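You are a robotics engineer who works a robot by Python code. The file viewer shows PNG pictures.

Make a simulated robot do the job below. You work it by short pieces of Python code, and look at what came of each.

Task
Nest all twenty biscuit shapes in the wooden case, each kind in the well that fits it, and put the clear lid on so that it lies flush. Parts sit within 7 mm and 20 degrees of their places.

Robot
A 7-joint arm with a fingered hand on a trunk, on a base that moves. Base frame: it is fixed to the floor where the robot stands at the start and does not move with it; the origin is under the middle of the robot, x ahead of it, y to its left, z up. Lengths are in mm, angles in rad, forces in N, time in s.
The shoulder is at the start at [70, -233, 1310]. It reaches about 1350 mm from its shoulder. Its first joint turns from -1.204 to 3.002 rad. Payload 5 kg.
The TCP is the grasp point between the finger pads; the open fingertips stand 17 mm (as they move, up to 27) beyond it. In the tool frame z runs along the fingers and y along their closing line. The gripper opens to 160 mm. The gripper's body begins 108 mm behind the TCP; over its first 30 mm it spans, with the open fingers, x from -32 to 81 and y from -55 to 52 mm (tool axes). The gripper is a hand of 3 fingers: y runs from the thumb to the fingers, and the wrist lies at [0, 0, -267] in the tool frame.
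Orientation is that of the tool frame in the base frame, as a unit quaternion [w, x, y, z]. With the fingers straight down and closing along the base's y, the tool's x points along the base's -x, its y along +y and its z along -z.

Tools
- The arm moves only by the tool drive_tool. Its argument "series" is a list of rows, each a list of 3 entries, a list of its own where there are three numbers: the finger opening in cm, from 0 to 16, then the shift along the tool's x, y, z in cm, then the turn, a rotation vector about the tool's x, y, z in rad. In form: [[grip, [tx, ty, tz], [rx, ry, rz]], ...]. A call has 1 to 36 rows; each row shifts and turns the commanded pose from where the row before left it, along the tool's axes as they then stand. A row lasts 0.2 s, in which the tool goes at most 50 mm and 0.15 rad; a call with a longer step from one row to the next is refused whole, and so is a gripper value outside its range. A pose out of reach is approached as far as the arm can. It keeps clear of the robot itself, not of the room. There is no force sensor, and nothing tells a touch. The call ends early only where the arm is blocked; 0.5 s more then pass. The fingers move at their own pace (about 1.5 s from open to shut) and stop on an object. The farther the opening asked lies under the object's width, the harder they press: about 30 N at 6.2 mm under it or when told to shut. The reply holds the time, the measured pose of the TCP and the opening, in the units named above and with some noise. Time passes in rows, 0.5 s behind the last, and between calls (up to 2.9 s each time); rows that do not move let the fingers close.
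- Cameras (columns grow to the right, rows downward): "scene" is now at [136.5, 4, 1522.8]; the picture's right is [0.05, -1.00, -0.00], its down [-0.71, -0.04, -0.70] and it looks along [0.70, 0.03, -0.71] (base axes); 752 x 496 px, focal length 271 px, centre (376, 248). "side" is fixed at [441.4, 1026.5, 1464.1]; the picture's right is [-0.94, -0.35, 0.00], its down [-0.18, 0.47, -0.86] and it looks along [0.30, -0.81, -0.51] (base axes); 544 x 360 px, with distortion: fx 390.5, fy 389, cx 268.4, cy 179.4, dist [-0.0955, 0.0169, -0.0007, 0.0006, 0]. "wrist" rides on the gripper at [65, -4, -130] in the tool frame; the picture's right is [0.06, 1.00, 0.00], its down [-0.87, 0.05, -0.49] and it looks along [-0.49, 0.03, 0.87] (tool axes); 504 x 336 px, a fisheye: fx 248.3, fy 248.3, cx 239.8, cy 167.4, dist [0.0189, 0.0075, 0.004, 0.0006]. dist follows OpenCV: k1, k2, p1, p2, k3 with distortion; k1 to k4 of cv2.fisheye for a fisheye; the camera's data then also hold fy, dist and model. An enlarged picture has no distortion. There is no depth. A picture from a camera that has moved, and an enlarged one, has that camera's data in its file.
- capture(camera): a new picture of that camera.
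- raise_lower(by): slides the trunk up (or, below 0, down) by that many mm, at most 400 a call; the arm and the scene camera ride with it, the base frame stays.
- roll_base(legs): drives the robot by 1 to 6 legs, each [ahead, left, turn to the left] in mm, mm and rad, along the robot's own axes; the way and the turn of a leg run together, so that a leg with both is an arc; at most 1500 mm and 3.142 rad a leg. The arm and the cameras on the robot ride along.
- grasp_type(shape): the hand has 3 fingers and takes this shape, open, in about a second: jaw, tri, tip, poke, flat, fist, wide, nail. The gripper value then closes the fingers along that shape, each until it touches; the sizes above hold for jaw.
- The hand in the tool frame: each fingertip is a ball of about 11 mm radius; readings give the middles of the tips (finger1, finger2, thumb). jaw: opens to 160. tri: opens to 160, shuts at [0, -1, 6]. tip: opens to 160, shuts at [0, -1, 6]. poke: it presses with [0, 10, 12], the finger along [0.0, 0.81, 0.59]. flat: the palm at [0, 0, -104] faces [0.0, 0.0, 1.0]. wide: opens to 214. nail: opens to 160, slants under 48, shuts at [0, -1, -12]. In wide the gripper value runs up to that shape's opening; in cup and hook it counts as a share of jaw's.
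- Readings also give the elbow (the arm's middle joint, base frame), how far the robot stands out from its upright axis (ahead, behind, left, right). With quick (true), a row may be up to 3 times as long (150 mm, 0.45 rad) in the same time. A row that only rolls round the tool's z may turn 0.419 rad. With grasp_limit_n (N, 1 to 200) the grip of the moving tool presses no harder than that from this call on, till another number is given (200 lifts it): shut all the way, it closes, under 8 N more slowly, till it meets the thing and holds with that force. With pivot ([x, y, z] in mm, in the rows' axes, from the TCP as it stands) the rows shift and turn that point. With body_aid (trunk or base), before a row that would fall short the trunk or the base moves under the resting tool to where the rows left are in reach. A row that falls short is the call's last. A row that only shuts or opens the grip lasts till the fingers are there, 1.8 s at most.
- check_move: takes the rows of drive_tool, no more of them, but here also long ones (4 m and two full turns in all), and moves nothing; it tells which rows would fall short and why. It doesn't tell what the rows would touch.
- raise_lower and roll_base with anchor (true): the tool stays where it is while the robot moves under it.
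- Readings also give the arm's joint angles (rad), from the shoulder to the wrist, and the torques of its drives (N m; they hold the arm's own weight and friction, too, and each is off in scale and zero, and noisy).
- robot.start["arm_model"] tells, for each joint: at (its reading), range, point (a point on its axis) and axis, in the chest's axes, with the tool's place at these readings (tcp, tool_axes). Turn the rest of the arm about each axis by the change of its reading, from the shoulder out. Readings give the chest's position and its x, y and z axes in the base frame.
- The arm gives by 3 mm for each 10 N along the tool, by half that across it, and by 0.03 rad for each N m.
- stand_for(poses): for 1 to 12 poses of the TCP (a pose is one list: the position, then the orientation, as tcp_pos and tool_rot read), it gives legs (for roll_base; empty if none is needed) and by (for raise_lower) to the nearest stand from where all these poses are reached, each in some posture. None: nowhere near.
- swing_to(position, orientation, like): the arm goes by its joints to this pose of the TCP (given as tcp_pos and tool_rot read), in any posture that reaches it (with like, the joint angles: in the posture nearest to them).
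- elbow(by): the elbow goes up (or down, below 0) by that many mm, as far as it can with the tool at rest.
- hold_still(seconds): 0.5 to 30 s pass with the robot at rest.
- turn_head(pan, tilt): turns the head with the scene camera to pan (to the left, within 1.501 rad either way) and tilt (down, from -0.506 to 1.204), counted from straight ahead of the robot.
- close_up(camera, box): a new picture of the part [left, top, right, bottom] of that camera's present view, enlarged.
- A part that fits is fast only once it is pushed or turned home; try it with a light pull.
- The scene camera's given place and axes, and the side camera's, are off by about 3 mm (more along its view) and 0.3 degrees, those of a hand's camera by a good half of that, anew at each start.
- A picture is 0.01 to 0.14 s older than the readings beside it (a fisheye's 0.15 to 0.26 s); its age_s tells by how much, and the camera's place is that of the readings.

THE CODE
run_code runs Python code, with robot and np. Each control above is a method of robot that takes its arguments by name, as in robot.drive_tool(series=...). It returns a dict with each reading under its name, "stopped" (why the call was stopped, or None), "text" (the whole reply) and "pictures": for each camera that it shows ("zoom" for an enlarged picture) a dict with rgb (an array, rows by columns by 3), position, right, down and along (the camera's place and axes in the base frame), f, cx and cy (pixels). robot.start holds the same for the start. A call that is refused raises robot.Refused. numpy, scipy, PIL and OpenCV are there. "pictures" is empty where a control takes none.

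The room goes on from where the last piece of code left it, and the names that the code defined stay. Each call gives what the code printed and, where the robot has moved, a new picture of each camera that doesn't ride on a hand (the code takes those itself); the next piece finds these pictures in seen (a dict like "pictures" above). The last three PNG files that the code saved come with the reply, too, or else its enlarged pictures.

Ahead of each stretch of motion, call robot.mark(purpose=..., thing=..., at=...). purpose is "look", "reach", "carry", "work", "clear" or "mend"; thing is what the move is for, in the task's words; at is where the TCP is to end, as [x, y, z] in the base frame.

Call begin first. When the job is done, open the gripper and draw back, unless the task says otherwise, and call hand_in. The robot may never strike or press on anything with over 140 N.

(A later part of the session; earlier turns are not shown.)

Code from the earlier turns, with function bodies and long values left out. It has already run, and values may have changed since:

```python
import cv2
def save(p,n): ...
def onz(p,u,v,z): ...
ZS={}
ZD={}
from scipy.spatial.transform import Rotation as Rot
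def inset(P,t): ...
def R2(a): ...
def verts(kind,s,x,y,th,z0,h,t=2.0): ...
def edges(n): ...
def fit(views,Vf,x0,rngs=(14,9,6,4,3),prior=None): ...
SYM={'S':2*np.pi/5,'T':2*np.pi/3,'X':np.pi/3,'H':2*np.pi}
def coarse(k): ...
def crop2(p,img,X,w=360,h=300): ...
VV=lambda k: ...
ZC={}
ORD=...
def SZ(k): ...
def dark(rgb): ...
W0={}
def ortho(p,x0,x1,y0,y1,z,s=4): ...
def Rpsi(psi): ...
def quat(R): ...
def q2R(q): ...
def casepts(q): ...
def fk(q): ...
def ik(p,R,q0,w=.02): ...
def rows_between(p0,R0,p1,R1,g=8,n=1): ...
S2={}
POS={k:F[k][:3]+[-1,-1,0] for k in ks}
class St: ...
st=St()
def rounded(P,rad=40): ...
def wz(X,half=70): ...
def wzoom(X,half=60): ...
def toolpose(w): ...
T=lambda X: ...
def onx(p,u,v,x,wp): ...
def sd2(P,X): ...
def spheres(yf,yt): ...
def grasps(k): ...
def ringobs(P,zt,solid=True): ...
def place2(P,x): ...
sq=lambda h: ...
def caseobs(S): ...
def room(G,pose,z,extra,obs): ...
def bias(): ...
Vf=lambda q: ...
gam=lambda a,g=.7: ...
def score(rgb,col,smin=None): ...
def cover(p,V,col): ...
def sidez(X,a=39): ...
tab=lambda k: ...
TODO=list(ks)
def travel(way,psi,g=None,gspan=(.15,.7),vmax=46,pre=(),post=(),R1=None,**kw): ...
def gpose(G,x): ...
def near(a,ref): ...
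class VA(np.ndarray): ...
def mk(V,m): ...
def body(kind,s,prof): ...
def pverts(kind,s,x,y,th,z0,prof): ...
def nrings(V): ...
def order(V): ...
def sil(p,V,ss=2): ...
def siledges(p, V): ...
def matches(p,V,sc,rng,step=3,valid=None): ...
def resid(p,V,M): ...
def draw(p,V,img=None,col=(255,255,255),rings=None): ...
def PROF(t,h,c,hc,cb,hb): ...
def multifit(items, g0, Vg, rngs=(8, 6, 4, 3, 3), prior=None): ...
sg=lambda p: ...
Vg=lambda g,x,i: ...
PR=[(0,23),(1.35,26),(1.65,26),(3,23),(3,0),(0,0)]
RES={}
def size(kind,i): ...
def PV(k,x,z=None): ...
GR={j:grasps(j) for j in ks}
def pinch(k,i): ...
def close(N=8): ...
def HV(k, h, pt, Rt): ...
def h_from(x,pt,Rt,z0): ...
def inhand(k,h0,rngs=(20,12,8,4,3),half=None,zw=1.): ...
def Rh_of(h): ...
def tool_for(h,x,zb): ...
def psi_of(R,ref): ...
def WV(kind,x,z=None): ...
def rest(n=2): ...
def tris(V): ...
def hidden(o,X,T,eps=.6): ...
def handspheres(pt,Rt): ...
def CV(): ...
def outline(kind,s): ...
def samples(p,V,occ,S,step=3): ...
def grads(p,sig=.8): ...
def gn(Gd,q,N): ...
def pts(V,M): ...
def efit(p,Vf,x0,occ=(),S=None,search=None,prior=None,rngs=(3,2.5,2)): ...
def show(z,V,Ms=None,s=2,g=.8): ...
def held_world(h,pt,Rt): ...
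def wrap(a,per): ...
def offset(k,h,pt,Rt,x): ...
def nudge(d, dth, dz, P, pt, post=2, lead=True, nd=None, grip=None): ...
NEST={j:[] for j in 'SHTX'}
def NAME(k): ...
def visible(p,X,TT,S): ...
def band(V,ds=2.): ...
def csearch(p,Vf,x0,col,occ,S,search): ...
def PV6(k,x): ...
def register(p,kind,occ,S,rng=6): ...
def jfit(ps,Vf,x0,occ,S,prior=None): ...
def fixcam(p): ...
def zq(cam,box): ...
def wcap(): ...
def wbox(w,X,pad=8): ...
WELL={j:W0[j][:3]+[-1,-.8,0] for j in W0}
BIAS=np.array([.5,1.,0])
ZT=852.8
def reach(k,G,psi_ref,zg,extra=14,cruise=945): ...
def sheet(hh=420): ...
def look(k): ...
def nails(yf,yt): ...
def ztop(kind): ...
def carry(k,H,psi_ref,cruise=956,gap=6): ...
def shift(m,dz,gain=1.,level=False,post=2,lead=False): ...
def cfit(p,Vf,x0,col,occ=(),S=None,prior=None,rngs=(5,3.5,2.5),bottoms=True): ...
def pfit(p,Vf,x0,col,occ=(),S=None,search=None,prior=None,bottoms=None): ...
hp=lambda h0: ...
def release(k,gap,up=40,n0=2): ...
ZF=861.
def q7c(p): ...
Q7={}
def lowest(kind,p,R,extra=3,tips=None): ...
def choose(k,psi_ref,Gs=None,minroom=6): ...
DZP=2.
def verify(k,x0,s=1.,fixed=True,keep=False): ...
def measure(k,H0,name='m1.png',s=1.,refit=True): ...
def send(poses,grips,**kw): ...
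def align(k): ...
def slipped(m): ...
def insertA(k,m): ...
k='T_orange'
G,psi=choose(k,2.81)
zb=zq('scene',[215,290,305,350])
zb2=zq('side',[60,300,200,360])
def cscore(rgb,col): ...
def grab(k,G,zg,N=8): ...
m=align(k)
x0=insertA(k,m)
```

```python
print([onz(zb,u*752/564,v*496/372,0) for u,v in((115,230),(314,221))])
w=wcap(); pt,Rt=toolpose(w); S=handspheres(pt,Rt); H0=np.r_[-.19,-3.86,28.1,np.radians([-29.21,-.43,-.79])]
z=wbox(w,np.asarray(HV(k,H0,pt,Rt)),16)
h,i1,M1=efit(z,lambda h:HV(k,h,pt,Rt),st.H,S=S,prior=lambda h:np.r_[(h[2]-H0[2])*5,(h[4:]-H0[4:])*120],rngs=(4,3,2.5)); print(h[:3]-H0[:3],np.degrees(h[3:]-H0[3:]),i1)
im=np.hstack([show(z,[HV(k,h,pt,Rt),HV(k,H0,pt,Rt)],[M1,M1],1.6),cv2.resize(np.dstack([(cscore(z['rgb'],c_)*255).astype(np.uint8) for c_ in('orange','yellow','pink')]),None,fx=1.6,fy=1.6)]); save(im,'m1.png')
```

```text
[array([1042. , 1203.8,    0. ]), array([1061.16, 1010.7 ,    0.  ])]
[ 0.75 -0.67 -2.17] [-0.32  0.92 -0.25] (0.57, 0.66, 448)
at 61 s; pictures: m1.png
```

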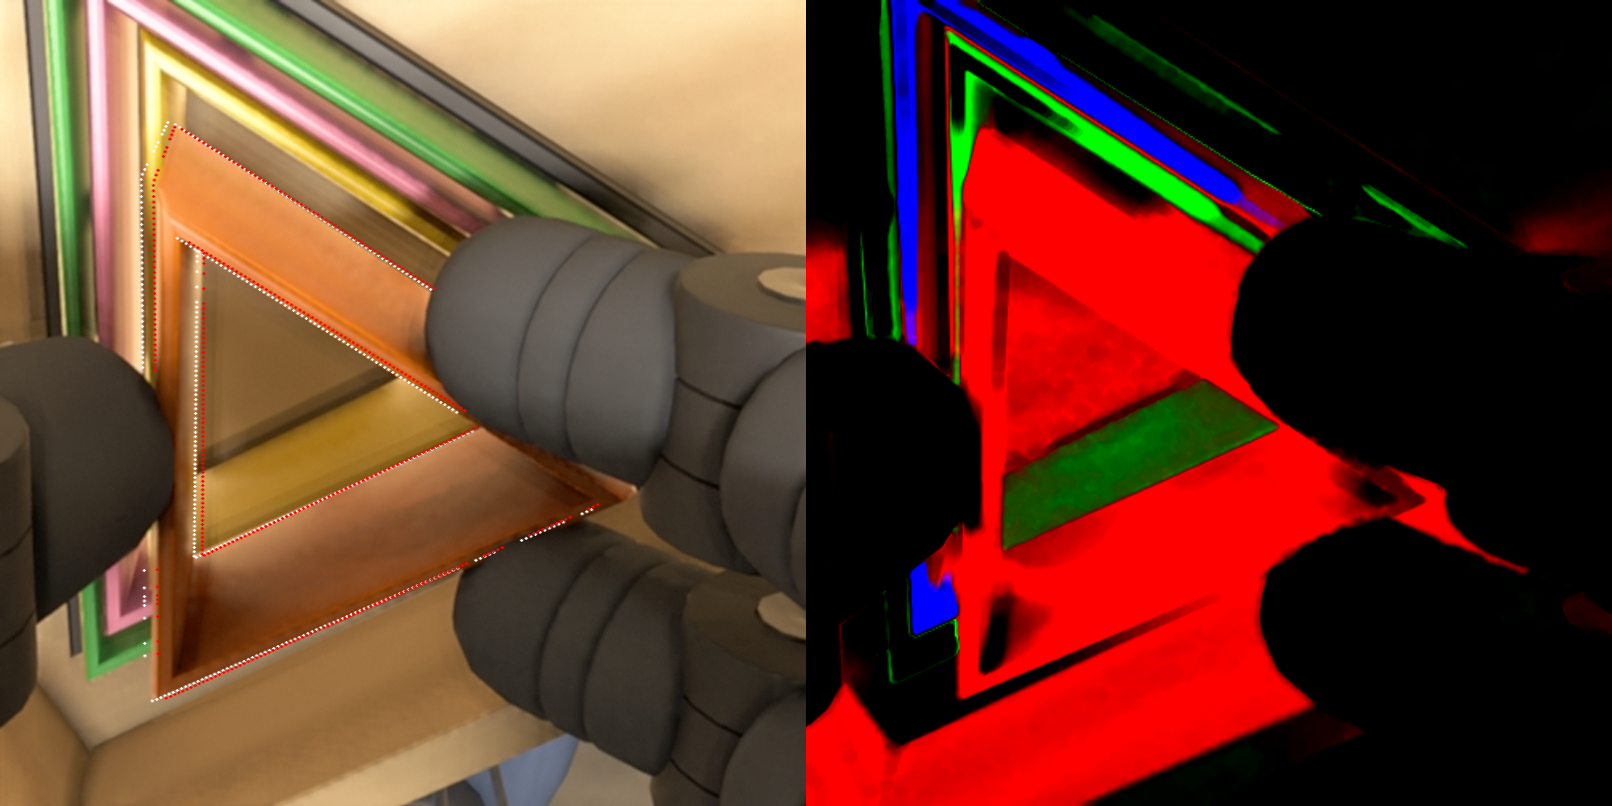

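```python
_cs=cscore
def cscore(rgb,col):
    if col not in('orange','yellow'): return _cs(rgb,col)
    im=cv2.GaussianBlur(rgb.astype(np.float32)/255,(0,0),.7); R,G,B=[im[...,i] for i in range(3)]; c=lambda a,lo,hi:np.clip((a-lo)/(hi-lo),0,1); hue=(G-B)/(np.abs(R-B)+1e-3); sat=(R-B)/(R+1e-3)
    s=c(sat,.42,.58)*c(hue,.57,.64)*c(-hue,-1.15,-1.)*c(R,.14,.26) if col=='yellow' else c(sat,.50,.68)*c(-hue,-.50,-.44)*c(hue,.0,.12)*c(R,.18,.32)
    return cv2.morphologyEx(s.astype(np.float32),cv2.MORPH_CLOSE,cv2.getStructuringElement(cv2.MORPH_ELLIPSE,(7,7)))
def measure(k,H0,name='m1.png',s=1.,refit=True):
    kind=k[0]; w=wcap(); pt,Rt=toolpose(w); prev=NEST[kind][-1] if NEST[kind] else None
    z=wbox(w,np.vstack([np.asarray(HV(k,H0,pt,Rt)),np.asarray(WV(kind,WELL[kind]))]),6); S=handspheres(pt,Rt); Vf=lambda h:HV(k,h,pt,Rt)
    hc,en=csearch(z,Vf,H0,k[2:],(),S,{0:(3,.25),1:(3,.25)})
    h2,i1,M1=efit(z,Vf,H0,S=S,prior=lambda h:np.r_[(h[:2]-H0[:2])*6,(h[2]-H0[2])*15,(h[3]-H0[3])*200,(h[4:]-H0[4:])*300],rngs=(2.5,2,2)); i1=i1+(en,np.round(hc[:2]-H0[:2],1).tolist())
    h=h2 if refit else H0; Vh=Vf(h); nest=[PV(j,POS[j],ZF) for j in NEST[kind]]
    xw,i3,M3=efit(z,lambda x:WV(kind,x,x[3]),[*WELL[kind],ZF],occ=[Vh,CV()]+nest,S=S,search={0:(4.4,.2),1:(4.4,.2),2:(.015,.005)},prior=lambda x:[(x[3]-ZF)*3,(x[2]-WELL[kind][2])*100])
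    sh=np.r_[xw[:3]-WELL[kind]]; Vs=[Vh,WV(kind,xw,xw[3])]; Ms=[M1,M3]; x=xw; i2=i3
    print(' held d',(h2[:3]-H0[:3]).round(1),np.degrees(h2[3:]-H0[3:]).round(1),i1,'| well d',sh[:2].round(1),xw[3].round(1),i3,end='')
    if prev:
        x0=POS[prev]+sh; occ=[Vh,CV(),Vs[1]]+[PV(j,POS[j]+sh,xw[3]) for j in NEST[kind][:-1]]; x=np.r_[x0,xw[3]+DZP]
        try:
            x,i2,M2=pfit(z,lambda x:PV(prev,x,x[3]),x,prev[2:],occ=occ,S=S,search={0:(1.4,.2),1:(1.4,.2)},prior=lambda x:[(x[3]-xw[3]-DZP)*30,(x[0]-x0[0])*8,(x[1]-x0[1])*8,(x[2]-x0[2])*900])
            print(' | prev d',(x[:2]-x0[:2]).round(1),np.degrees(x[2]-x0[2]).round(1),i2[:4],end=''); Vs.append(PV(prev,x,x[3]));Ms.append(M2)
        except (ValueError,IndexError,ZeroDivisionError,cv2.error): print(' | prev hidden',end='')
    print(); img=show(z,Vs,Ms,s)
    if name: save(img,name)
    d,dth,P,zl=offset(k,h,pt,Rt,x)
    return dict(h=h,h2=h2,hc=hc,x=x,xw=xw,d=d,dth=dth,P=P,zl=zl,pt=pt,Rt=Rt,z=z,i1=i1,i2=i2,i3=i3,sh=sh,img=img)
def slipped(m): return np.linalg.norm(m['hc'][:2]-m['h'][:2])>1.8 or m['i1'][1]<.45
st.H=H0
m=align(k); x0=insertA(k,m)
release(k,st.r['finger_gap']+9); verify(k,x0,keep=True)
```

```text
held d [-0.2 -0.5 -0. ] [-1.2 -0.3  0.5] (0.15, 0.91, 335, 0.73, [-0.1, -0.5]) | well d [2.7 1.5] 859.9 (0.09, 0.78, 326) | prev d [0.4 0.3] 0.5 (0.35, 0.45, 149, 0.58)
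 offset [ 1.19 -0.09] 1.70deg bottom z 896.0 (895.7..896.4)
 t=62.3 n=4 z=918.1 err=[ 1.4 -0.  -0.4] gap=24.8 q4,5,7=2.46,-1.25,-1.26 elb_y=-350
 held d [0.  0.  0.1] [-0.  -0.1  0.1] (0.13, 0.91, 335, 0.8, [0.0, -0.1]) | well d [ 1.7 -0.9] 859.8 (0.08, 0.82, 308) | prev d [-0.4 -0.1] 0.2 (0.6, 0.73, 112, 0.79)
 offset [-1.64 -0.89] -0.13deg bottom z 890.1 (890.0..890.3)
 t=63.0 n=3 z=917.4 err=[1.5 0.9 0.7] gap=24.8 q4,5,7=2.47,-1.25,-1.26 elb_y=-357
 held d [0. 0. 0.] [-0.  -0.1  0.1] (0.13, 0.89, 331, 0.88, [0.0, 0.0]) | well d [1.7 0.1] 861.0 (0.08, 0.8, 313) | prev d [0.2 0.1] -0.0 (0.4, 0.79, 155, 0.79)
 offset [1.25 0.22] -0.31deg bottom z 888.4 (888.4..888.5)
 t=64.1 n=5 z=908.5 err=[ 2.8  1.4 -0. ] gap=24.8 q4,5,7=2.46,-1.25,-1.27 elb_y=-351
 held d [ 0.4  0.1 -0.5] [-0.3 -0.3  0.5] (0.25, 0.9, 324, 0.87, [0.2, -0.1]) | well d [1.4 1.2] 859.8 (0.07, 0.85, 296) | prev d [0.4 0.2] 0.8 (0.54, 0.55, 152, 0.79)
 offset [-0.15  1.07] 0.50deg bottom z 880.2 (880.1..880.3)
 t=64.8 n=2 z=908.5 err=[ 2.8  1.4 -0.5] gap=24.8 q4,5,7=2.46,-1.25,-1.26 elb_y=-346
 t=67.0 n=7 z=948.5 err=[ 1.2  1.1 -0.5] gap=33.9 q4,5,7=2.49,-1.27,-1.24 elb_y=-354
 verify: well d [ 1.68 -0.09] 861.0 (0.12, 0.84, 355) piece-well [-0.53 -0.25] 0.74 dz 2.4 (0.26, 0.76, 283, 0.9)
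at 67 s; pictures: scene, side, m1.png
```

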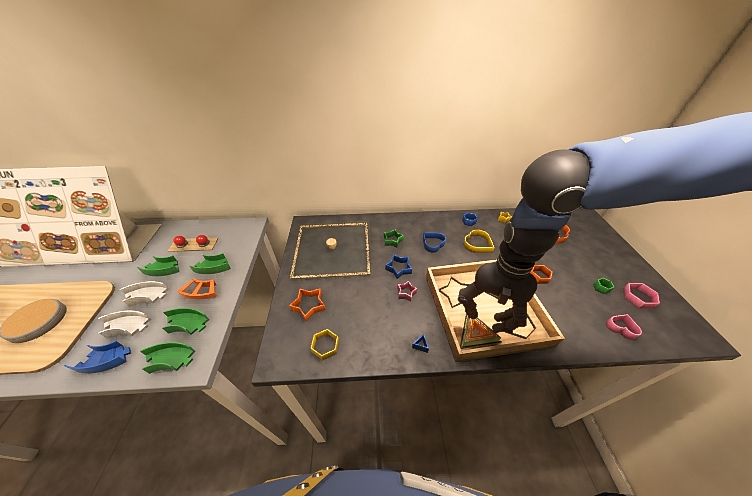

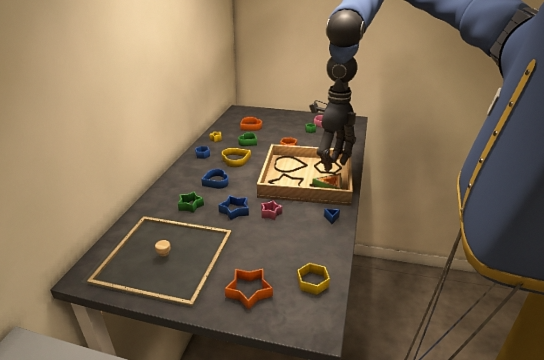

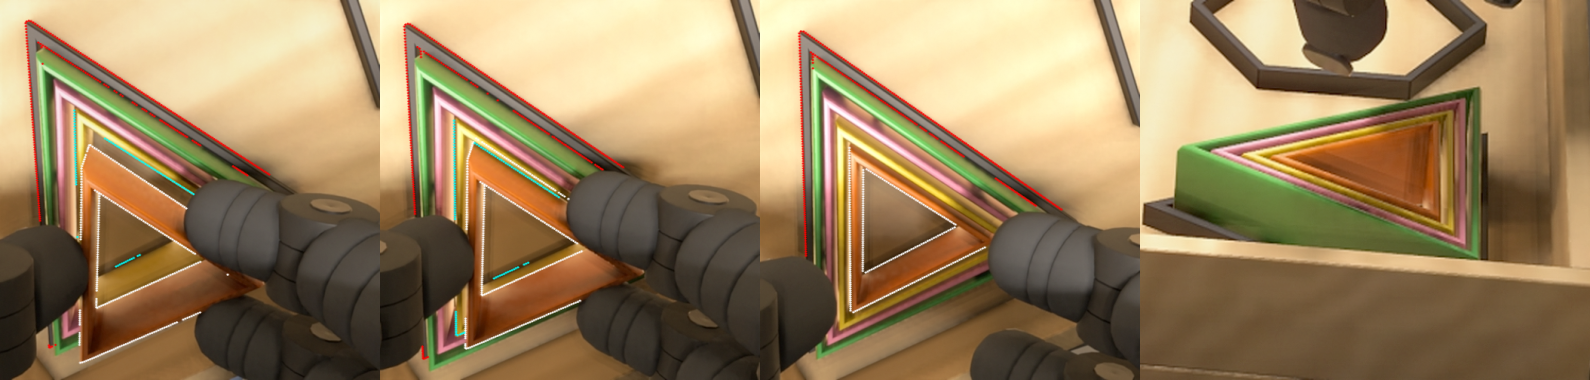

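```python
def wallobs(S): return (1161-.099*S[:,1]-S[:,0])*.995-S[:,3]
def room(G,pose,z,extra,obs):
    S=np.vstack([spheres(G['yf']+extra,G['yt']+extra),[[82,-4,-138,26],[8,30,-130,30],[8,-30,-130,30],[-10,30,-130,30],[-10,-30,-130,30],[0,0,-270,50]]]); R=Rpsi(pose[2]+G['ph']-np.pi/2); p=np.r_[R2(pose[2])@G['o']+pose[:2],z]
    S=np.c_[S[:,:3]@R.T+p,S[:,3]]; return min(o(S).min() for o in obs)
tab=lambda k:[caseobs,wallobs]+[ringobs(place2(outline(j[0],SZ(j)),POS[j]),879) for j in TODO if j!=k]
def align(k):
    kind=k[0]; m=measure(k,st.H,name=None); st.H=m['h']; st.dbg=[m['img']]; st.m=m; sheet(380); tol=1.5 if NEST[kind] else .7
    if m['i1'][1]<.6 or m['i3'][1]<.6 or np.linalg.norm(m['d'])>7: raise RuntimeError('doubtful measure')
    shift(m,(m['x'][3]+ztop(kind)+2.4)-m['P'][2],level=True); st.m=m=measure(k,st.H,refit=False,name=None)
    for it in range(3):
        if np.linalg.norm(m['d'])<tol and abs(m['dth'])<(.025 if NEST[kind] else .012): break
        shift(m,-.3,gain=.65); st.m=m=measure(k,st.H,refit=False,name=None)
    return m
def insertA(k,m):
    kind=k[0]; zl=lowest(kind,st.p+np.r_[m['d']+BIAS[:2],0],st.R)-.3
    if not NEST[kind]: zl=max(zl,st.p[2]-(m['zl']-m['xw'][3])+1.)
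    shift(m,zl-st.p[2],gain=.6,lead=np.linalg.norm(m['d'])>.5); st.m=m=measure(k,st.H,refit=False,name=None); st.dbg=[m['img']]; sheet(380)
    if slipped(m): raise RuntimeError('slip')
    cen=m['xw'][:2]-m['P'][:2]; x0=np.r_[WELL[kind][:2]-cen,m['x'][2]-m['dth']-m['sh'][2]]
    if np.linalg.norm(cen)>2.2 and NEST[kind]:
        send([(st.p+np.r_[cen*f,0],st.R) for f in(.4,.8)],[st.g]*2); x0[:2]+=cen*.8
    return x0
def cycle(k,psi_w,Gs=None,zg=881.5,N=8,extra=12,G=None,psi=None):
    if G is None: G,psi=choose(k,psi_w,Gs)
    reach(k,G,psi,zg,extra=extra); grab(k,G,zg,N); finish(k,psi_w)
def finish(k,psi_w):
    carry(k,st.H,psi_w,gap=9); m=align(k); x0=insertA(k,m); release(k,st.r['finger_gap']+9); verify(k,x0,keep=True)
WELL['T']=WELL['T']+[1,.3,0]
for j in NEST['T']: POS[j]=POS[j]+[1,.3,0]
BIAS=np.array([1.4,1.2,0])
cycle('T_blue',2.81,extra=10)
```

```text
choose T_blue 134 room 20
 t=68.7 n=8 z=923.5 err=[ 1.8  2.3 -0.4] gap=33.1 q4,5,7=2.50,-1.20,-0.40 elb_y=-186
 look T_blue [581.63 187.35   1.82 853.24] d [3.6  1.32] 0.3 (0.17, 0.61, 470, 0.66, [0.03, -0.09])
 t=71.5 n=8 z=881.5 err=[1.3 1.1 0.3] gap=15.5 q4,5,7=2.46,-1.20,-0.44 elb_y=-183
 inhand [-0.17 -0.87 29.04] [-29.54  -0.17  -0.51] d [-0.17 -1.12  1.14] 0.5 (0.08, 0.52, 394, 0.54) gap exp 21
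 t=73.6 n=9 z=925.0 err=[1.5 1.  0.7] gap=14.5 q4,5,7=2.47,-1.25,-1.27 elb_y=-352
 held d [-0.1  0.3 -0. ] [-0.6  1.4  0.5] (0.15, 0.9, 201, 0.66, [0.2, -0.4]) | well d [ 1.5 -2.5] 875.5 (0.1, 0.81, 337) | prev d [1.3 0.6] 0.0 (0.11, 0.43, 94, 0.35)
 offset [ 1.97 -1.8 ] 0.69deg bottom z 896.1 (895.8..896.7)
 t=74.7 n=5 z=934.7 err=[ 2.1  2.2 -0.5] gap=14.4 q4,5,7=2.48,-1.25,-1.30 elb_y=-359
 held d [ 0.5 -0.2  0.5] [ 0.2 -0.8  1.3] (0.16, 0.89, 198, 0.71, [0.5, -0.1]) | well d [ 0.7 -0.6] 861.0 (0.09, 0.82, 311) | prev d [-0.4 -0.1] 0.0 (0.21, 0.81, 98, 0.84)
 offset [-2.34  1.21] -0.13deg bottom z 905.8 (905.8..905.9)
 t=75.4 n=3 z=934.4 err=[ 2.7  1.8 -1.8] gap=14.4 q4,5,7=2.48,-1.25,-1.29 elb_y=-362
 held d [ 0.2  0.  -0. ] [ 0.  -0.1  0.2] (0.38, 0.76, 208, 0.71, [0.5, -0.1]) | well d [ 0.8 -2.3] 874.9 (0.12, 0.87, 323) | prev d [0. 1.] 0.0 (0.09, 0.4, 92, 0.25)
 offset [-0.92 -0.55] -0.05deg bottom z 904.0 (903.9..904.1)
 t=77.3 n=9 z=908.9 err=[ 2.8  0.4 -0.3] gap=14.4 q4,5,7=2.46,-1.23,-1.31 elb_y=-360
 held d [ 0.7 -0.2  0. ] [-0.1 -0.8  1.4] (0.2, 0.89, 185, 0.61, [0.5, 0.0]) | well d [1.6 4.5] 833.4 (0.12, 0.93, 294) | prev d [-0.  -2.2] -0.0 (0.35, 0.06, 126, -0.05)
 offset [-0.19  4.38] -0.03deg bottom z 880.5 (880.4..880.6)
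 t=78.2 n=2 z=908.9 err=[ 3.2  1.4 -0.2] gap=14.4 q4,5,7=2.46,-1.23,-1.30 elb_y=-352
 t=80.3 n=7 z=948.9 err=[2.2 1.9 0.1] gap=23.5 q4,5,7=2.49,-1.26,-1.28 elb_y=-357
 verify: well d [2.21 0.01] 861.0 (0.09, 0.9, 348) piece-well [-2.48 -0.26] 2.05 dz 5.9 (0.15, 0.66, 182, 0.7)
at 80 s; pictures: scene, side, m1.png
```

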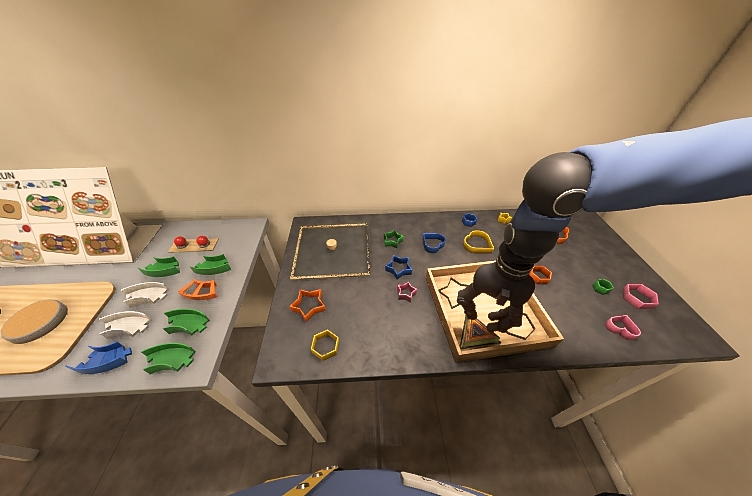

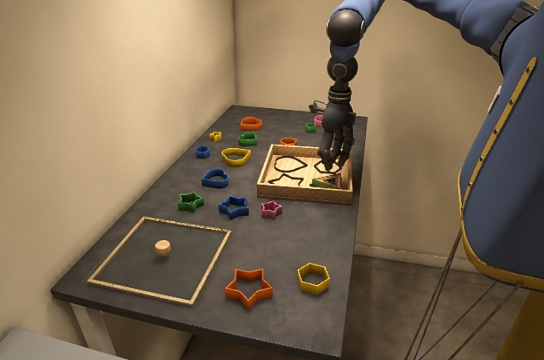

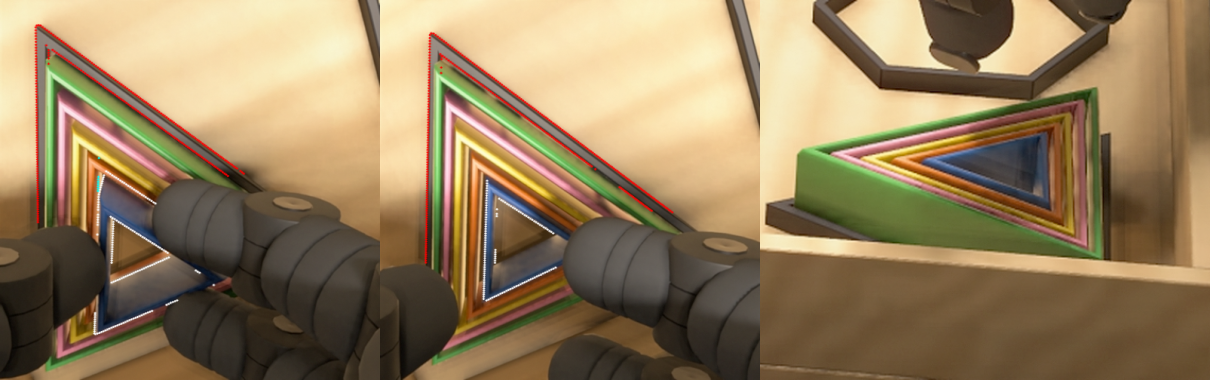

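```python
_efit,_cfit=efit,cfit
firm=lambda pr:(None if pr is None else (lambda y:np.repeat(np.asarray(pr(y),float)/15,225)))
def efit(p,Vf,x0,occ=(),S=None,search=None,prior=None,rngs=(3,2.5,2)): return _efit(p,Vf,x0,occ,S,search,firm(prior),rngs)
def cfit(p,Vf,x0,col,occ=(),S=None,prior=None,rngs=(5,3.5,2.5),bottoms=True): return _cfit(p,Vf,x0,col,occ,S,firm(prior),rngs,bottoms)
verify('T_blue',POS['T_blue'],fixed=False)
for j in TODO: POS[j]=POS[j]+[2.5,.8,0]
for j in 'SHX': WELL[j]=WELL[j]+[1.2,.8,0]
k='S_orange'; PW=2.394; G,psi=choose(k,PW); reach(k,G,psi,881.5,extra=12); grab(k,G,881.5,8)
carry(k,st.H,PW,gap=9); m=align(k); st.dbg=[m['img']]; sheet(560)
```

```text
verify: well d [2.21 0.01] 861.0 (0.09, 0.9, 348) piece-well [-2.49 -0.26] 2.03 dz 5.4 (0.24, 0.65, 182, 0.69)
 choose S_orange 165 room 42
 t=83.7 n=15 z=923.5 err=[ 0.8  3.1 -1.9] gap=82.8 q4,5,7=1.90,-1.20,-0.98 elb_y=98
 look S_orange [686.83 497.63   0.69 853.11] d [-0.49 -0.5 ] 0.2 (0.25, 0.99, 751, 0.98, [0.13, 0.0])
 t=86.2 n=8 z=881.5 err=[ 1.2  1.2 -1.6] gap=65.0 q4,5,7=1.89,-1.17,-0.99 elb_y=105
 inhand [-0.21 -3.22 28.46] [-125.38    0.07   -0.02] d [-0.21  1.08  0.56] 0.6 (0.29, 0.99, 672, 0.91) gap exp 71
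 t=89.5 n=16 z=905.5 err=[ 1.5  1.9 -1.4] gap=64.2 q4,5,7=2.18,-1.23,-1.01 elb_y=-310
 held d [-0.3  0.1 -0. ] [-0.3 -0.3 -1.7] (0.31, 0.99, 702, 0.84, [0.1, 0.2]) | well d [-0.5 -0.2] 861.0 (0.14, 0.91, 421)
 offset [-0.09 -1.24] 0.22deg bottom z 877.0 (875.6..878.3)
 t=90.4 n=4 z=898.9 err=[ 2.1  2.3 -0.3] gap=64.2 q4,5,7=2.18,-1.22,-1.00 elb_y=-302
 held d [-0.  -0.   0.1] [-0.   0.  -0.1] (0.4, 0.98, 721, 0.88, [0.0, -0.1]) | well d [ 1.6 -1.3] 860.4 (0.2, 0.95, 375)
 offset [0.62 0.05] 0.18deg bottom z 869.8 (869.4..870.4)
at 90 s; pictures: scene, side, m1.png
```

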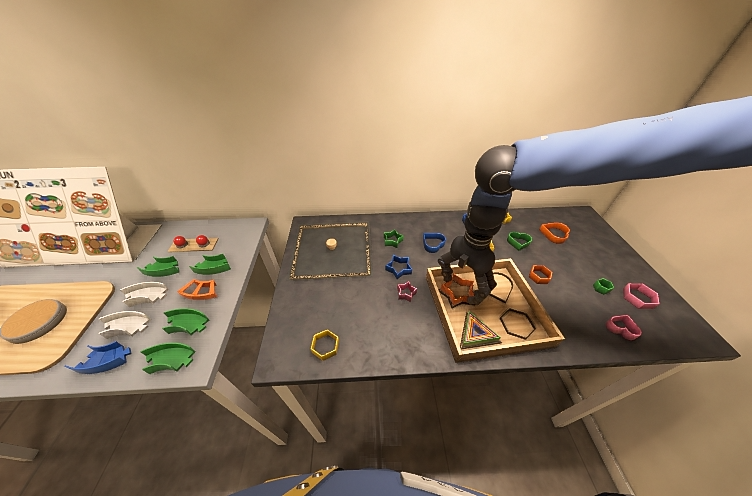

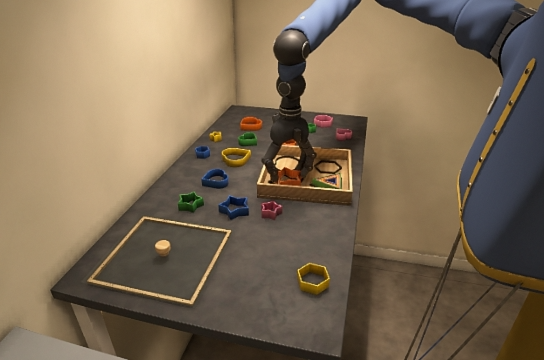

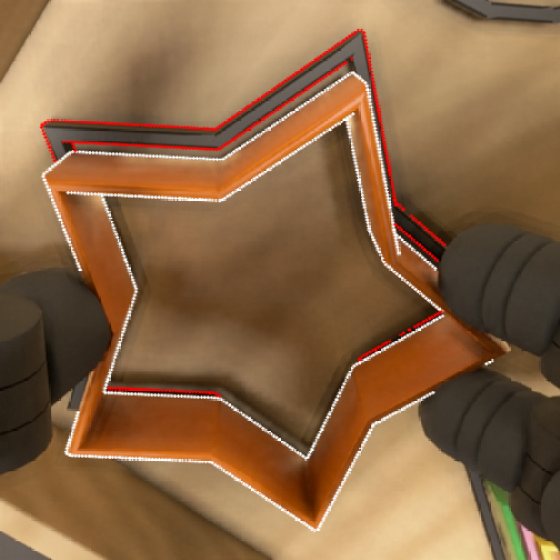

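```python
x0=insertA(k,m); release(k,st.r['finger_gap']+9); verify(k,x0,keep=True); os_=__import__('os'); os_.replace('m1.png','m0.png')
cycle('S_blue',PW)
```

```text
t=91.5 n=5 z=891.0 err=[ 2.2  0.5 -0.8] gap=64.2 q4,5,7=2.17,-1.21,-1.00 elb_y=-301
 held d [ 0.   0.  -0.1] [-0. -0. -0.] (0.37, 0.93, 718, 0.85, [0.0, 0.0]) | well d [0.6 0.1] 860.8 (0.44, 0.89, 315)
 offset [-0.18  0.13] -0.21deg bottom z 861.9 (861.4..862.3)
 t=93.7 n=7 z=931.0 err=[ 1.6  2.8 -0.1] gap=72.5 q4,5,7=2.20,-1.25,-0.99 elb_y=-308
 verify: well d [0.66 0.94] 861.9 (0.41, 0.82, 426) piece-well [ 0.56 -0.26] -0.23 dz 2.5 (0.42, 0.8, 630, 0.9)
 choose S_blue 153 room 13
 t=95.6 n=9 z=923.5 err=[ 1.3  1.3 -0.3] gap=72.5 q4,5,7=1.89,-1.20,-1.22 elb_y=-142
 look S_blue [836.24 239.62   0.48 853.05] d [-0.79 -0.27] 0.2 (0.39, 0.82, 720, 0.82, [0.09, -0.02])
 t=98.3 n=8 z=881.5 err=[ 0.6  2.9 -0.6] gap=53.9 q4,5,7=1.87,-1.17,-1.24 elb_y=-136
 inhand [ 0.19 -2.11 28.39] [-126.18    0.25   -0.33] d [0.19 0.94 0.49] -0.2 (0.34, 0.73, 643, 0.72) gap exp 60
 t=100.6 n=10 z=924.4 err=[ 1.1  1.8 -1.6] gap=53.7 q4,5,7=2.18,-1.24,-1.02 elb_y=-311
 held d [-0.1 -0.  -0. ] [-0.  -0.4 -0.4] (0.32, 0.94, 646, 0.79, [0.2, -0.1]) | well d [ 0.3 -1.2] 861.0 (0.42, 0.84, 292) | prev d [-0.1 -0.1] 0.1 (0.46, 0.9, 259, 0.8)
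 offset [-1.23 -1.06] -0.25deg bottom z 895.0 (894.4..895.4)
 t=101.2 n=3 z=920.8 err=[ 2.   1.1 -1.4] gap=53.7 q4,5,7=2.19,-1.24,-1.01 elb_y=-306
 held d [-0. -0.  0.] [ 0. -0. -0.] (0.28, 0.9, 625, 0.79, [0.2, -0.1]) | well d [1.5 0.2] 861.2 (0.36, 0.9, 302) | prev d [-0.1 -0.1] 0.1 (0.25, 0.88, 260, 0.84)
 offset [ 0.58 -0.27] -0.28deg bottom z 891.7 (891.4..892.0)
 t=102.9 n=8 z=902.8 err=[2.7 1.2 1.7] gap=53.8 q4,5,7=2.17,-1.22,-1.01 elb_y=-305
 held d [-0.4 -0.1 -0.2] [-0.1  0.2 -1.1] (0.4, 0.92, 618, 0.82, [0.2, -0.3]) | well d [ 0.4 -1.7] 859.8 (0.19, 0.9, 310) | prev d [0.2 0.1] -0.0 (0.38, 0.55, 283, 0.86)
 offset [0.29 0.6 ] 0.43deg bottom z 875.8 (875.4..876.2)
 t=105.1 n=7 z=942.8 err=[ 2.4  1.1 -0.1] gap=62.1 q4,5,7=2.20,-1.26,-0.99 elb_y=-310
 verify: well d [0.39 0.4 ] 861.4 (0.29, 0.84, 435) piece-well [ 0.18 -0.47] -1.08 dz 3.3 (0.6, 0.51, 546, 0.87)
at 105 s; pictures: scene, side, m0.png, m1.png
```

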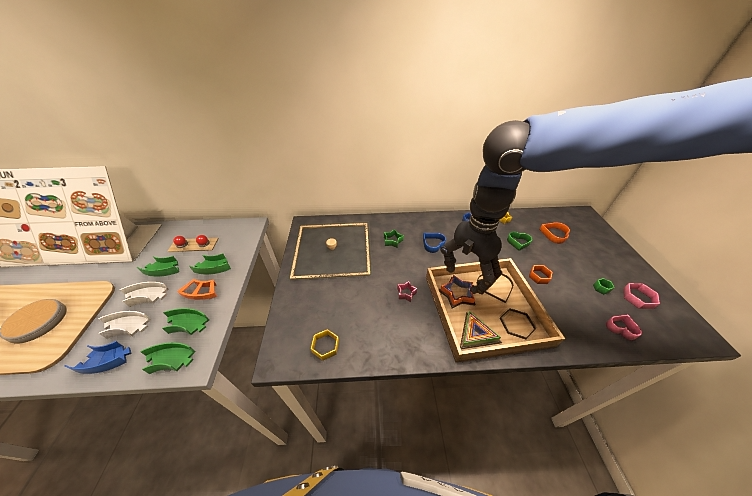

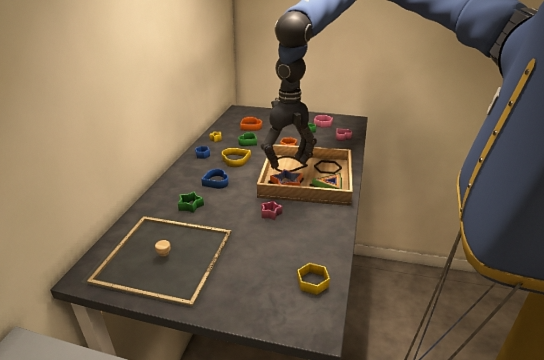

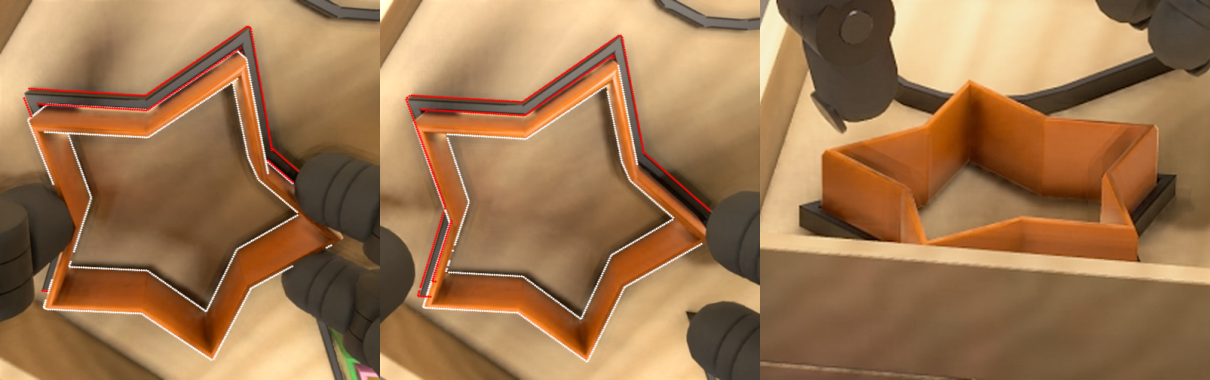

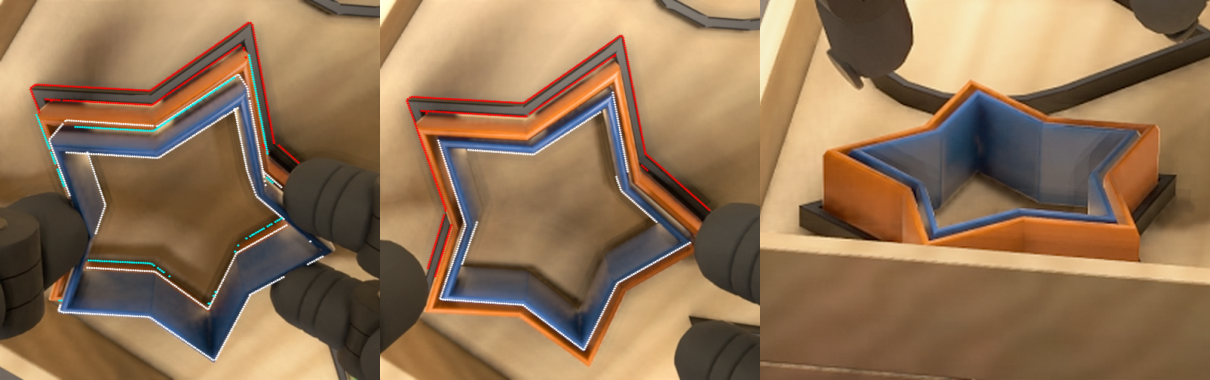

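```python
_lowest=lowest
def lowest(*a,**kw): return _lowest(*a,**kw)+(1. if NEST[a[0]] else 0)
cycle('S_green',PW); os_.replace('m1.png','m0.png')
cycle('S_pink',PW)
```

```text
choose S_green 115 room 62
 t=107.5 n=11 z=923.5 err=[ 2.3  3.4 -3.6] gap=61.3 q4,5,7=1.52,-1.24,-0.80 elb_y=-78
 look S_green [965.22 260.64   1.08 854.14] d [ 0.32 -0.41] 0.3 (0.45, 0.85, 690, 0.71, [0.32, -0.53])
 t=110.3 n=8 z=881.5 err=[ 1.3  3.2 -1. ] gap=44.2 q4,5,7=1.51,-1.21,-0.81 elb_y=-81
 inhand [ 0.12  0.77 28.  ] [-54.79  -0.61   0.12] d [0.12 2.52 0.1 ] -0.8 (0.43, 0.73, 573, 0.69) gap exp 49
 t=112.9 n=12 z=924.0 err=[ 3.   0.8 -0.8] gap=43.7 q4,5,7=2.18,-1.20,-1.00 elb_y=-303
 held d [ 0.  -0.4  0.1] [ 0.1 -0.1 -0.4] (0.39, 0.9, 504, 0.83, [0.5, -0.4]) | well d [-0.1 -1.2] 860.6 (0.1, 0.87, 290) | prev d [ 0.4 -0.1] -0.0 (0.48, 0.44, 213, 0.72)
 offset [-0.88 -1.29] 0.08deg bottom z 895.6 (895.3..895.9)
 t=113.8 n=4 z=919.4 err=[ 2.6  1.7 -1.3] gap=43.7 q4,5,7=2.18,-1.20,-1.00 elb_y=-301
 held d [-0.  0.  0.] [-0.  -0.1 -0. ] (0.37, 0.94, 515, 0.83, [0.2, 0.0]) | well d [ 1.3 -1.3] 860.2 (0.11, 0.86, 303) | prev d [0.2 0. ] 0.1 (0.39, 0.4, 216, 0.72)
 offset [-0.43 -0.27] 0.19deg bottom z 890.2 (889.8..890.6)
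 t=115.1 n=6 z=908.0 err=[ 1.7  2.2 -0.7] gap=43.7 q4,5,7=2.17,-1.19,-1.02 elb_y=-300
 held d [-0.1  0.   0.1] [-0.1 -0.1 -0.2] (0.36, 0.89, 505, 0.84, [0.2, 0.0]) | well d [-0.5 -0.2] 860.5 (0.08, 0.92, 290) | prev d [0.2 0.1] -0.1 (0.37, 0.52, 210, 0.8)
 offset [0.31 0.01] -0.37deg bottom z 879.6 (879.4..879.9)
 t=117.7 n=7 z=948.0 err=[ 3.2  2.5 -1.7] gap=53.5 q4,5,7=2.19,-1.22,-1.00 elb_y=-301
 verify: well d [ 0.35 -0.39] 860.1 (0.18, 0.82, 404) piece-well [ 0.1  -1.25] -1.37 dz 3.9 (0.51, 0.57, 414, 0.87)
 choose S_pink 114 room 35
 t=119.4 n=8 z=923.5 err=[ 0.8  1.9 -2.4] gap=50.9 q4,5,7=2.13,-1.20,-0.37 elb_y=-172
 look S_pink [740.16 219.1    1.05 853.41] d [ 0.22 -0.65] 0.4 (0.47, 0.86, 636, 0.86, [0.1, -0.27])
 t=122.2 n=8 z=881.5 err=[ 1.6  1.6 -0.4] gap=34.7 q4,5,7=2.10,-1.18,-0.39 elb_y=-174
 inhand [ 0.22  0.64 28.31] [-54.36  -0.49  -0.33] d [0.22 1.09 0.41] -0.4 (0.34, 0.96, 521, 0.89) gap exp 38
 t=124.2 n=9 z=924.3 err=[ 0.8  1.2 -1.4] gap=33.3 q4,5,7=2.18,-1.21,-0.99 elb_y=-303
 held d [ 0.  -0.3  0. ] [ 0.2 -0.1 -0.1] (0.31, 0.91, 429, 0.61, [0.4, -0.3]) | well d [-0.  -1.3] 860.7 (0.1, 0.88, 313) | prev d [-0.2 -0.8] -0.0 (0.74, 0.42, 199, 0.88)
 offset [-1.22 -1.9 ] 0.11deg bottom z 895.2 (894.9..895.6)
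 t=124.9 n=3 z=920.2 err=[ 2.3  2.8 -1.8] gap=33.3 q4,5,7=2.18,-1.21,-1.00 elb_y=-305
 held d [-0.1 -0.   0. ] [-0.1 -0.  -0. ] (0.28, 0.91, 428, 0.63, [0.2, 0.0]) | well d [0.2 0.1] 859.9 (0.14, 0.89, 302) | prev d [-0.  -0.1] -0.0 (0.3, 0.53, 176, 0.89)
 offset [0.32 0.78] -0.45deg bottom z 890.6 (890.4..890.8)
 t=126.2 n=6 z=909.6 err=[ 2.7 -0.  -1.4] gap=33.3 q4,5,7=2.17,-1.20,-0.99 elb_y=-300
 held d [-0.  -0.1 -0. ] [-0.  -0.1  0. ] (0.28, 0.86, 414, 0.59, [0.2, 0.0]) | well d [ 1.1 -1.3] 860.7 (0.09, 0.91, 302) | prev d [-0.1 -0.1] -0.1 (0.76, 0.48, 180, 0.89)
 offset [0.34 0.89] 0.06deg bottom z 881.2 (881.1..881.4)
 t=127.0 n=2 z=909.6 err=[ 2.3  1.6 -1.1] gap=33.3 q4,5,7=2.17,-1.20,-0.99 elb_y=-298
 t=129.4 n=7 z=949.6 err=[ 2.3  0.6 -1.4] gap=42.7 q4,5,7=2.19,-1.24,-0.98 elb_y=-306
 verify: well d [ 0.26 -0.55] 860.5 (0.17, 0.84, 346) piece-well [ 1.2  -1.13] -1.63 dz 2.4 (0.64, 0.55, 323, 0.77)
at 129 s; pictures: scene, side, m0.png, m1.png
```

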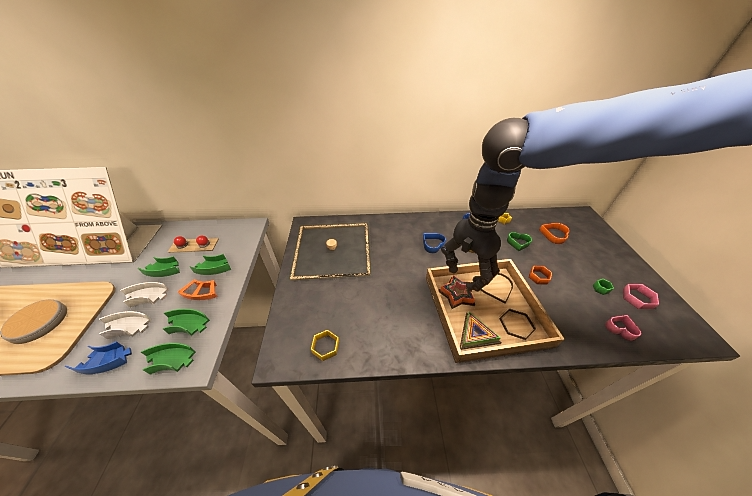

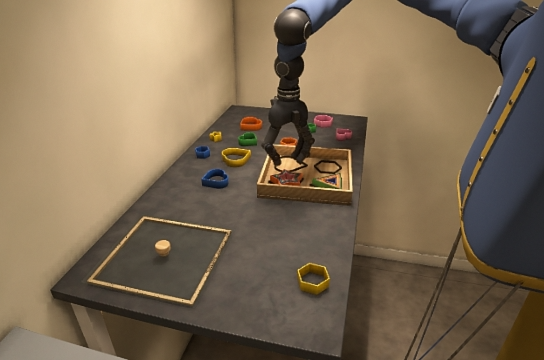

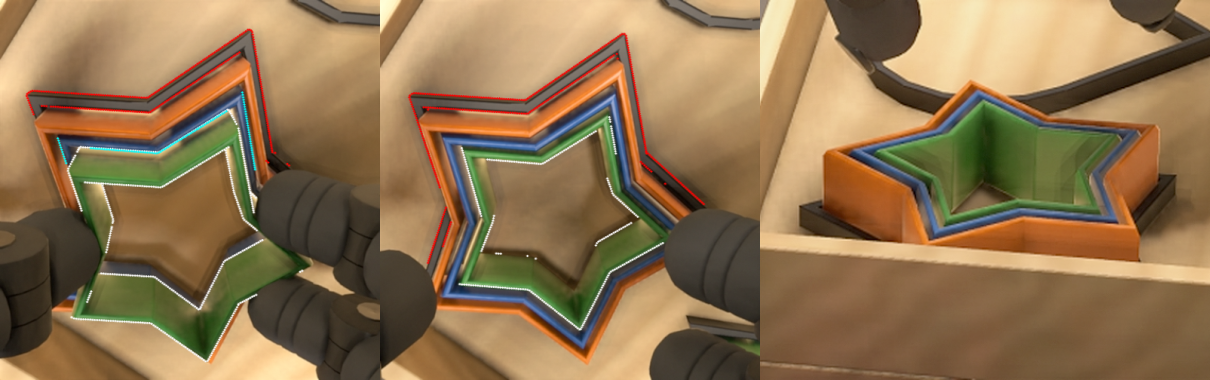

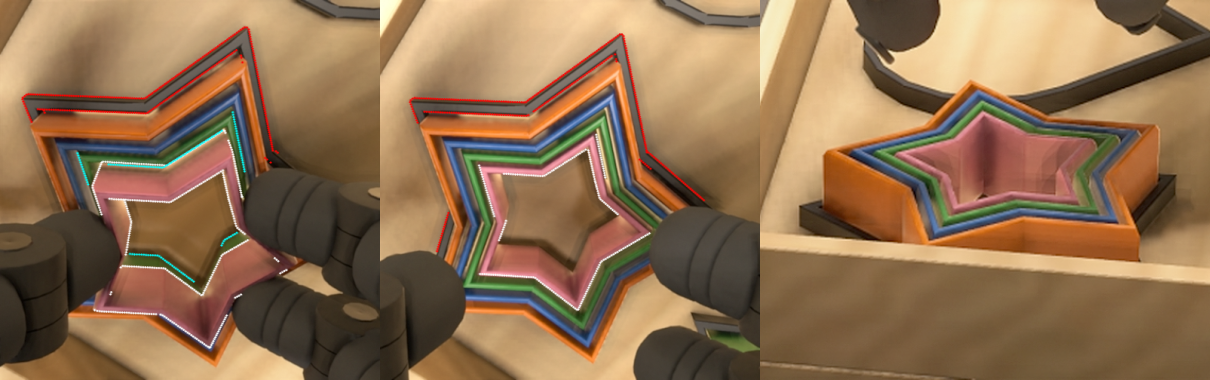

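```python
for j in ['S_yellow','X_blue']:
    print(j,[(round(np.degrees(near(gpose(G,POS[j])[1],Q7[j]))),round(room(G,POS[j],881,6,[wallobs])),round(room(G,POS[j],881,6,tab(j)))) for G in GR[j]],round(np.degrees(Q7[j])))
# facets of the heart, from the well
w=wcap(); pt,Rt=toolpose(w); S=handspheres(pt,Rt); p_=ZC['heart']
def heartN(s,N):
    a,r,L=s[:3]; d=np.hypot(L,a); t0=np.arctan2(-a,L)+np.arccos(r/d); t=t0+s[4]+np.arange(N)*s[3]; up=np.c_[r*np.cos(t),a+r*np.sin(t)]
    e=up[-1]+10*np.array([-np.sin(t[-1]+s[3]/2),np.cos(t[-1]+s[3]/2)]); e=up[-1]+(e-up[-1])*(0-up[-1,1])/(e[1]-up[-1,1])
    up=np.vstack([up,e]); return np.vstack([[L,0],up,(up*[1,-1])[-2::-1]])
def HW(q,N):
    P=heartN(q[3:],N); return mk(np.vstack([np.c_[inset(P,a)@R2(q[2]).T+q[:2],np.full(len(P),861.+b)] for a,b in[(0,7),(3,7),(3,0),(0,0)]]),4)
res=[]
for dl in (15,17,19,21,23,25,28):
  for ph in (0,.5):
    D=np.radians(dl); N=int((np.radians(157.5)-ph*D-.05)//D)+1
    q,info,M=efit(p_,lambda q:HW(q,N),[*W0['H'][:3],15.05,38.9,69.6,D,ph*D],rngs=(4,3,3,2.5)); e=resid(p_,HW(q,N),M); res.append((np.abs(e).mean(),N,q))
res.sort(key=lambda a:a[0])
for e,N,q in res[:4]: print(round(e,3),N,q[:6],np.degrees(q[6:]))
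e,N,q=res[0]; save(draw(p_,HW(q,N))[60:450,130:600],'m1.png')
```

```text
S_yellow [(-60, 4, 4), (12, 28, 28), (84, 4, 4), (156, -22, -22), (-132, -5, -5)] 27
X_blue [(-51, 5, 5), (9, 30, 30), (69, 12, 12), (129, 7, 7), (189, -27, -27), (-111, 3, 3)] 40
0.273 8 [783.1  -46.05  -2.95  15.13  38.67  69.71] [19.87  0.09]
0.275 8 [783.1  -46.05  -2.95  15.12  38.67  69.71] [19.9  -0.05]
0.278 9 [783.1  -46.06  -2.95  15.12  38.66  69.71] [19.69  0.54]
0.431 10 [783.05 -46.07  -2.95  15.1   38.6   69.71] [16.98  2.11]
at 129 s; pictures: m1.png
```

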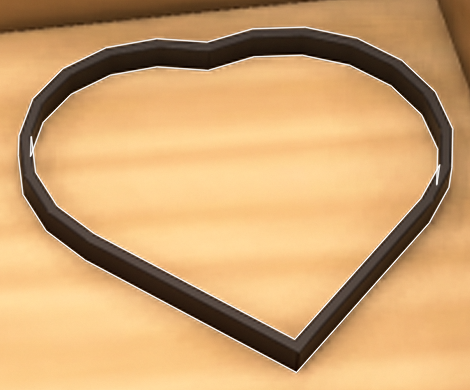

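```python
k='S_yellow'; G,psi=choose(k,PW,minroom=15); cycle(k,PW,G=G,psi=psi,extra=11)
_o2=outline
def outline(kind,s):
    if kind!='H': return _o2(kind,s)
    a,r,L=s; t0=np.arctan2(-a,L)+np.arccos(r/np.hypot(L,a)); t=np.linspace(t0,np.pi+np.arcsin(min(a/r,.999)),9); up=np.c_[r*np.cos(t),a+r*np.sin(t)]; up[-1,1]=0
    return np.vstack([[L,0],up,(up*[1,-1])[-2::-1]])
W0['H'][5:]=[15.12,38.67,69.71]
for j in ['H_'+c_ for c_ in ORD['H']]:
    s_=lambda p:score(p['rgb'],j[2:]); items=[(ZD[j],s_(ZD[j]),RES[j][1][0]),(ZS[j],s_(ZS[j]),RES[j][1][1])]+([(S2[j],s_(S2[j]),RES[j][1][2])] if j in S2 else [])
    g,xs,e,Ms=multifit(items,np.array(SZ(j)),lambda g,x,i:pverts('H',g,*x,853,PR),rngs=(4,3)); print(j,g,np.array(SZ(j)),round(e,2))
```

```text
choose S_yellow 12 room 28
 t=134.4 n=20 z=923.5 err=[ 1.8  1.9 -0.4] gap=39.3 q4,5,7=1.03,-1.29,0.23 elb_y=-236
 look S_yellow [1097.32 -163.54    0.53  854.34] d [-1.36 -1.35] 0.3 (0.65, 0.76, 561, 0.88, [-0.61, -0.1])
 t=137.0 n=8 z=881.5 err=[ 1.5  1.3 -2.5] gap=23.5 q4,5,7=1.01,-1.25,0.23 elb_y=-233
 inhand [-0.25  1.42 28.21] [18.28 -0.11 -1.43] d [-0.25  0.57  0.31] 0.3 (0.27, 0.93, 435, 0.86) gap exp 27
 t=141.8 n=20 z=924.2 err=[ 2.  -0.2 -2.2] gap=22.6 q4,5,7=2.18,-1.15,-0.98 elb_y=-296
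 held d [0.3 0.3 0. ] [-0.1  0.7  0.6] (0.33, 0.9, 312, 0.76, [0.2, 0.1]) | well d [ 0.7 -0.7] 860.1 (0.13, 0.91, 311) | prev d [0.  0.3] 0.0 (0.32, 0.39, 141, 0.51)
 offset [0.22 0.93] 0.22deg bottom z 895.0 (894.6..895.4)
 t=142.5 n=3 z=919.8 err=[ 2.6  0.1 -2.3] gap=22.6 q4,5,7=2.18,-1.15,-0.97 elb_y=-295
 held d [0.1 0.  0. ] [-0.   0.3  0.3] (0.28, 0.93, 306, 0.73, [0.2, -0.2]) | well d [ 1.2 -0.4] 860.2 (0.13, 0.89, 304) | prev d [-0.1 -0.1] 0.0 (0.59, 0.44, 149, 0.61)
 offset [-0.2  -0.45] 0.14deg bottom z 889.8 (889.6..890.0)
 t=143.6 n=5 z=910.0 err=[ 1.3  1.1 -0.7] gap=22.7 q4,5,7=2.18,-1.14,-0.98 elb_y=-295
 held d [0. 0. 0.] [-0.   0.1  0. ] (0.35, 0.81, 288, 0.77, [0.1, 0.1]) | well d [ 0.9 -0.8] 860.5 (0.1, 0.93, 291) | prev d [ 0.1 -0.1] 0.0 (0.78, 0.44, 126, 0.7)
 offset [-0.62 -0.23] -0.11deg bottom z 881.4 (881.3..881.5)
 t=145.9 n=7 z=950.0 err=[ 2.1  1.  -2. ] gap=30.6 q4,5,7=2.20,-1.17,-0.96 elb_y=-296
 verify: well d [-0.66 -0.66] 860.9 (0.29, 0.84, 371) piece-well [ 1.78 -1.81] -1.29 dz 2.0 (0.34, 0.67, 224, 0.88)
H_yellow [14.92 34.61 63.63] [15.05 34.3  63.7 ] 0.34
H_orange [15.24 30.3  58.22] [15.05 30.3  58.05] 0.17
H_blue [15.13 26.37 52.37] [15.05 26.3  52.4 ] 0.21
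H_green [15.  22.4 46.8] [15.05 22.3  46.75] 0.18
H_pink [14.98 18.52 41.13] [15.05 18.3  41.1 ] 0.36
at 146 s; pictures: scene, side, m1.png
```

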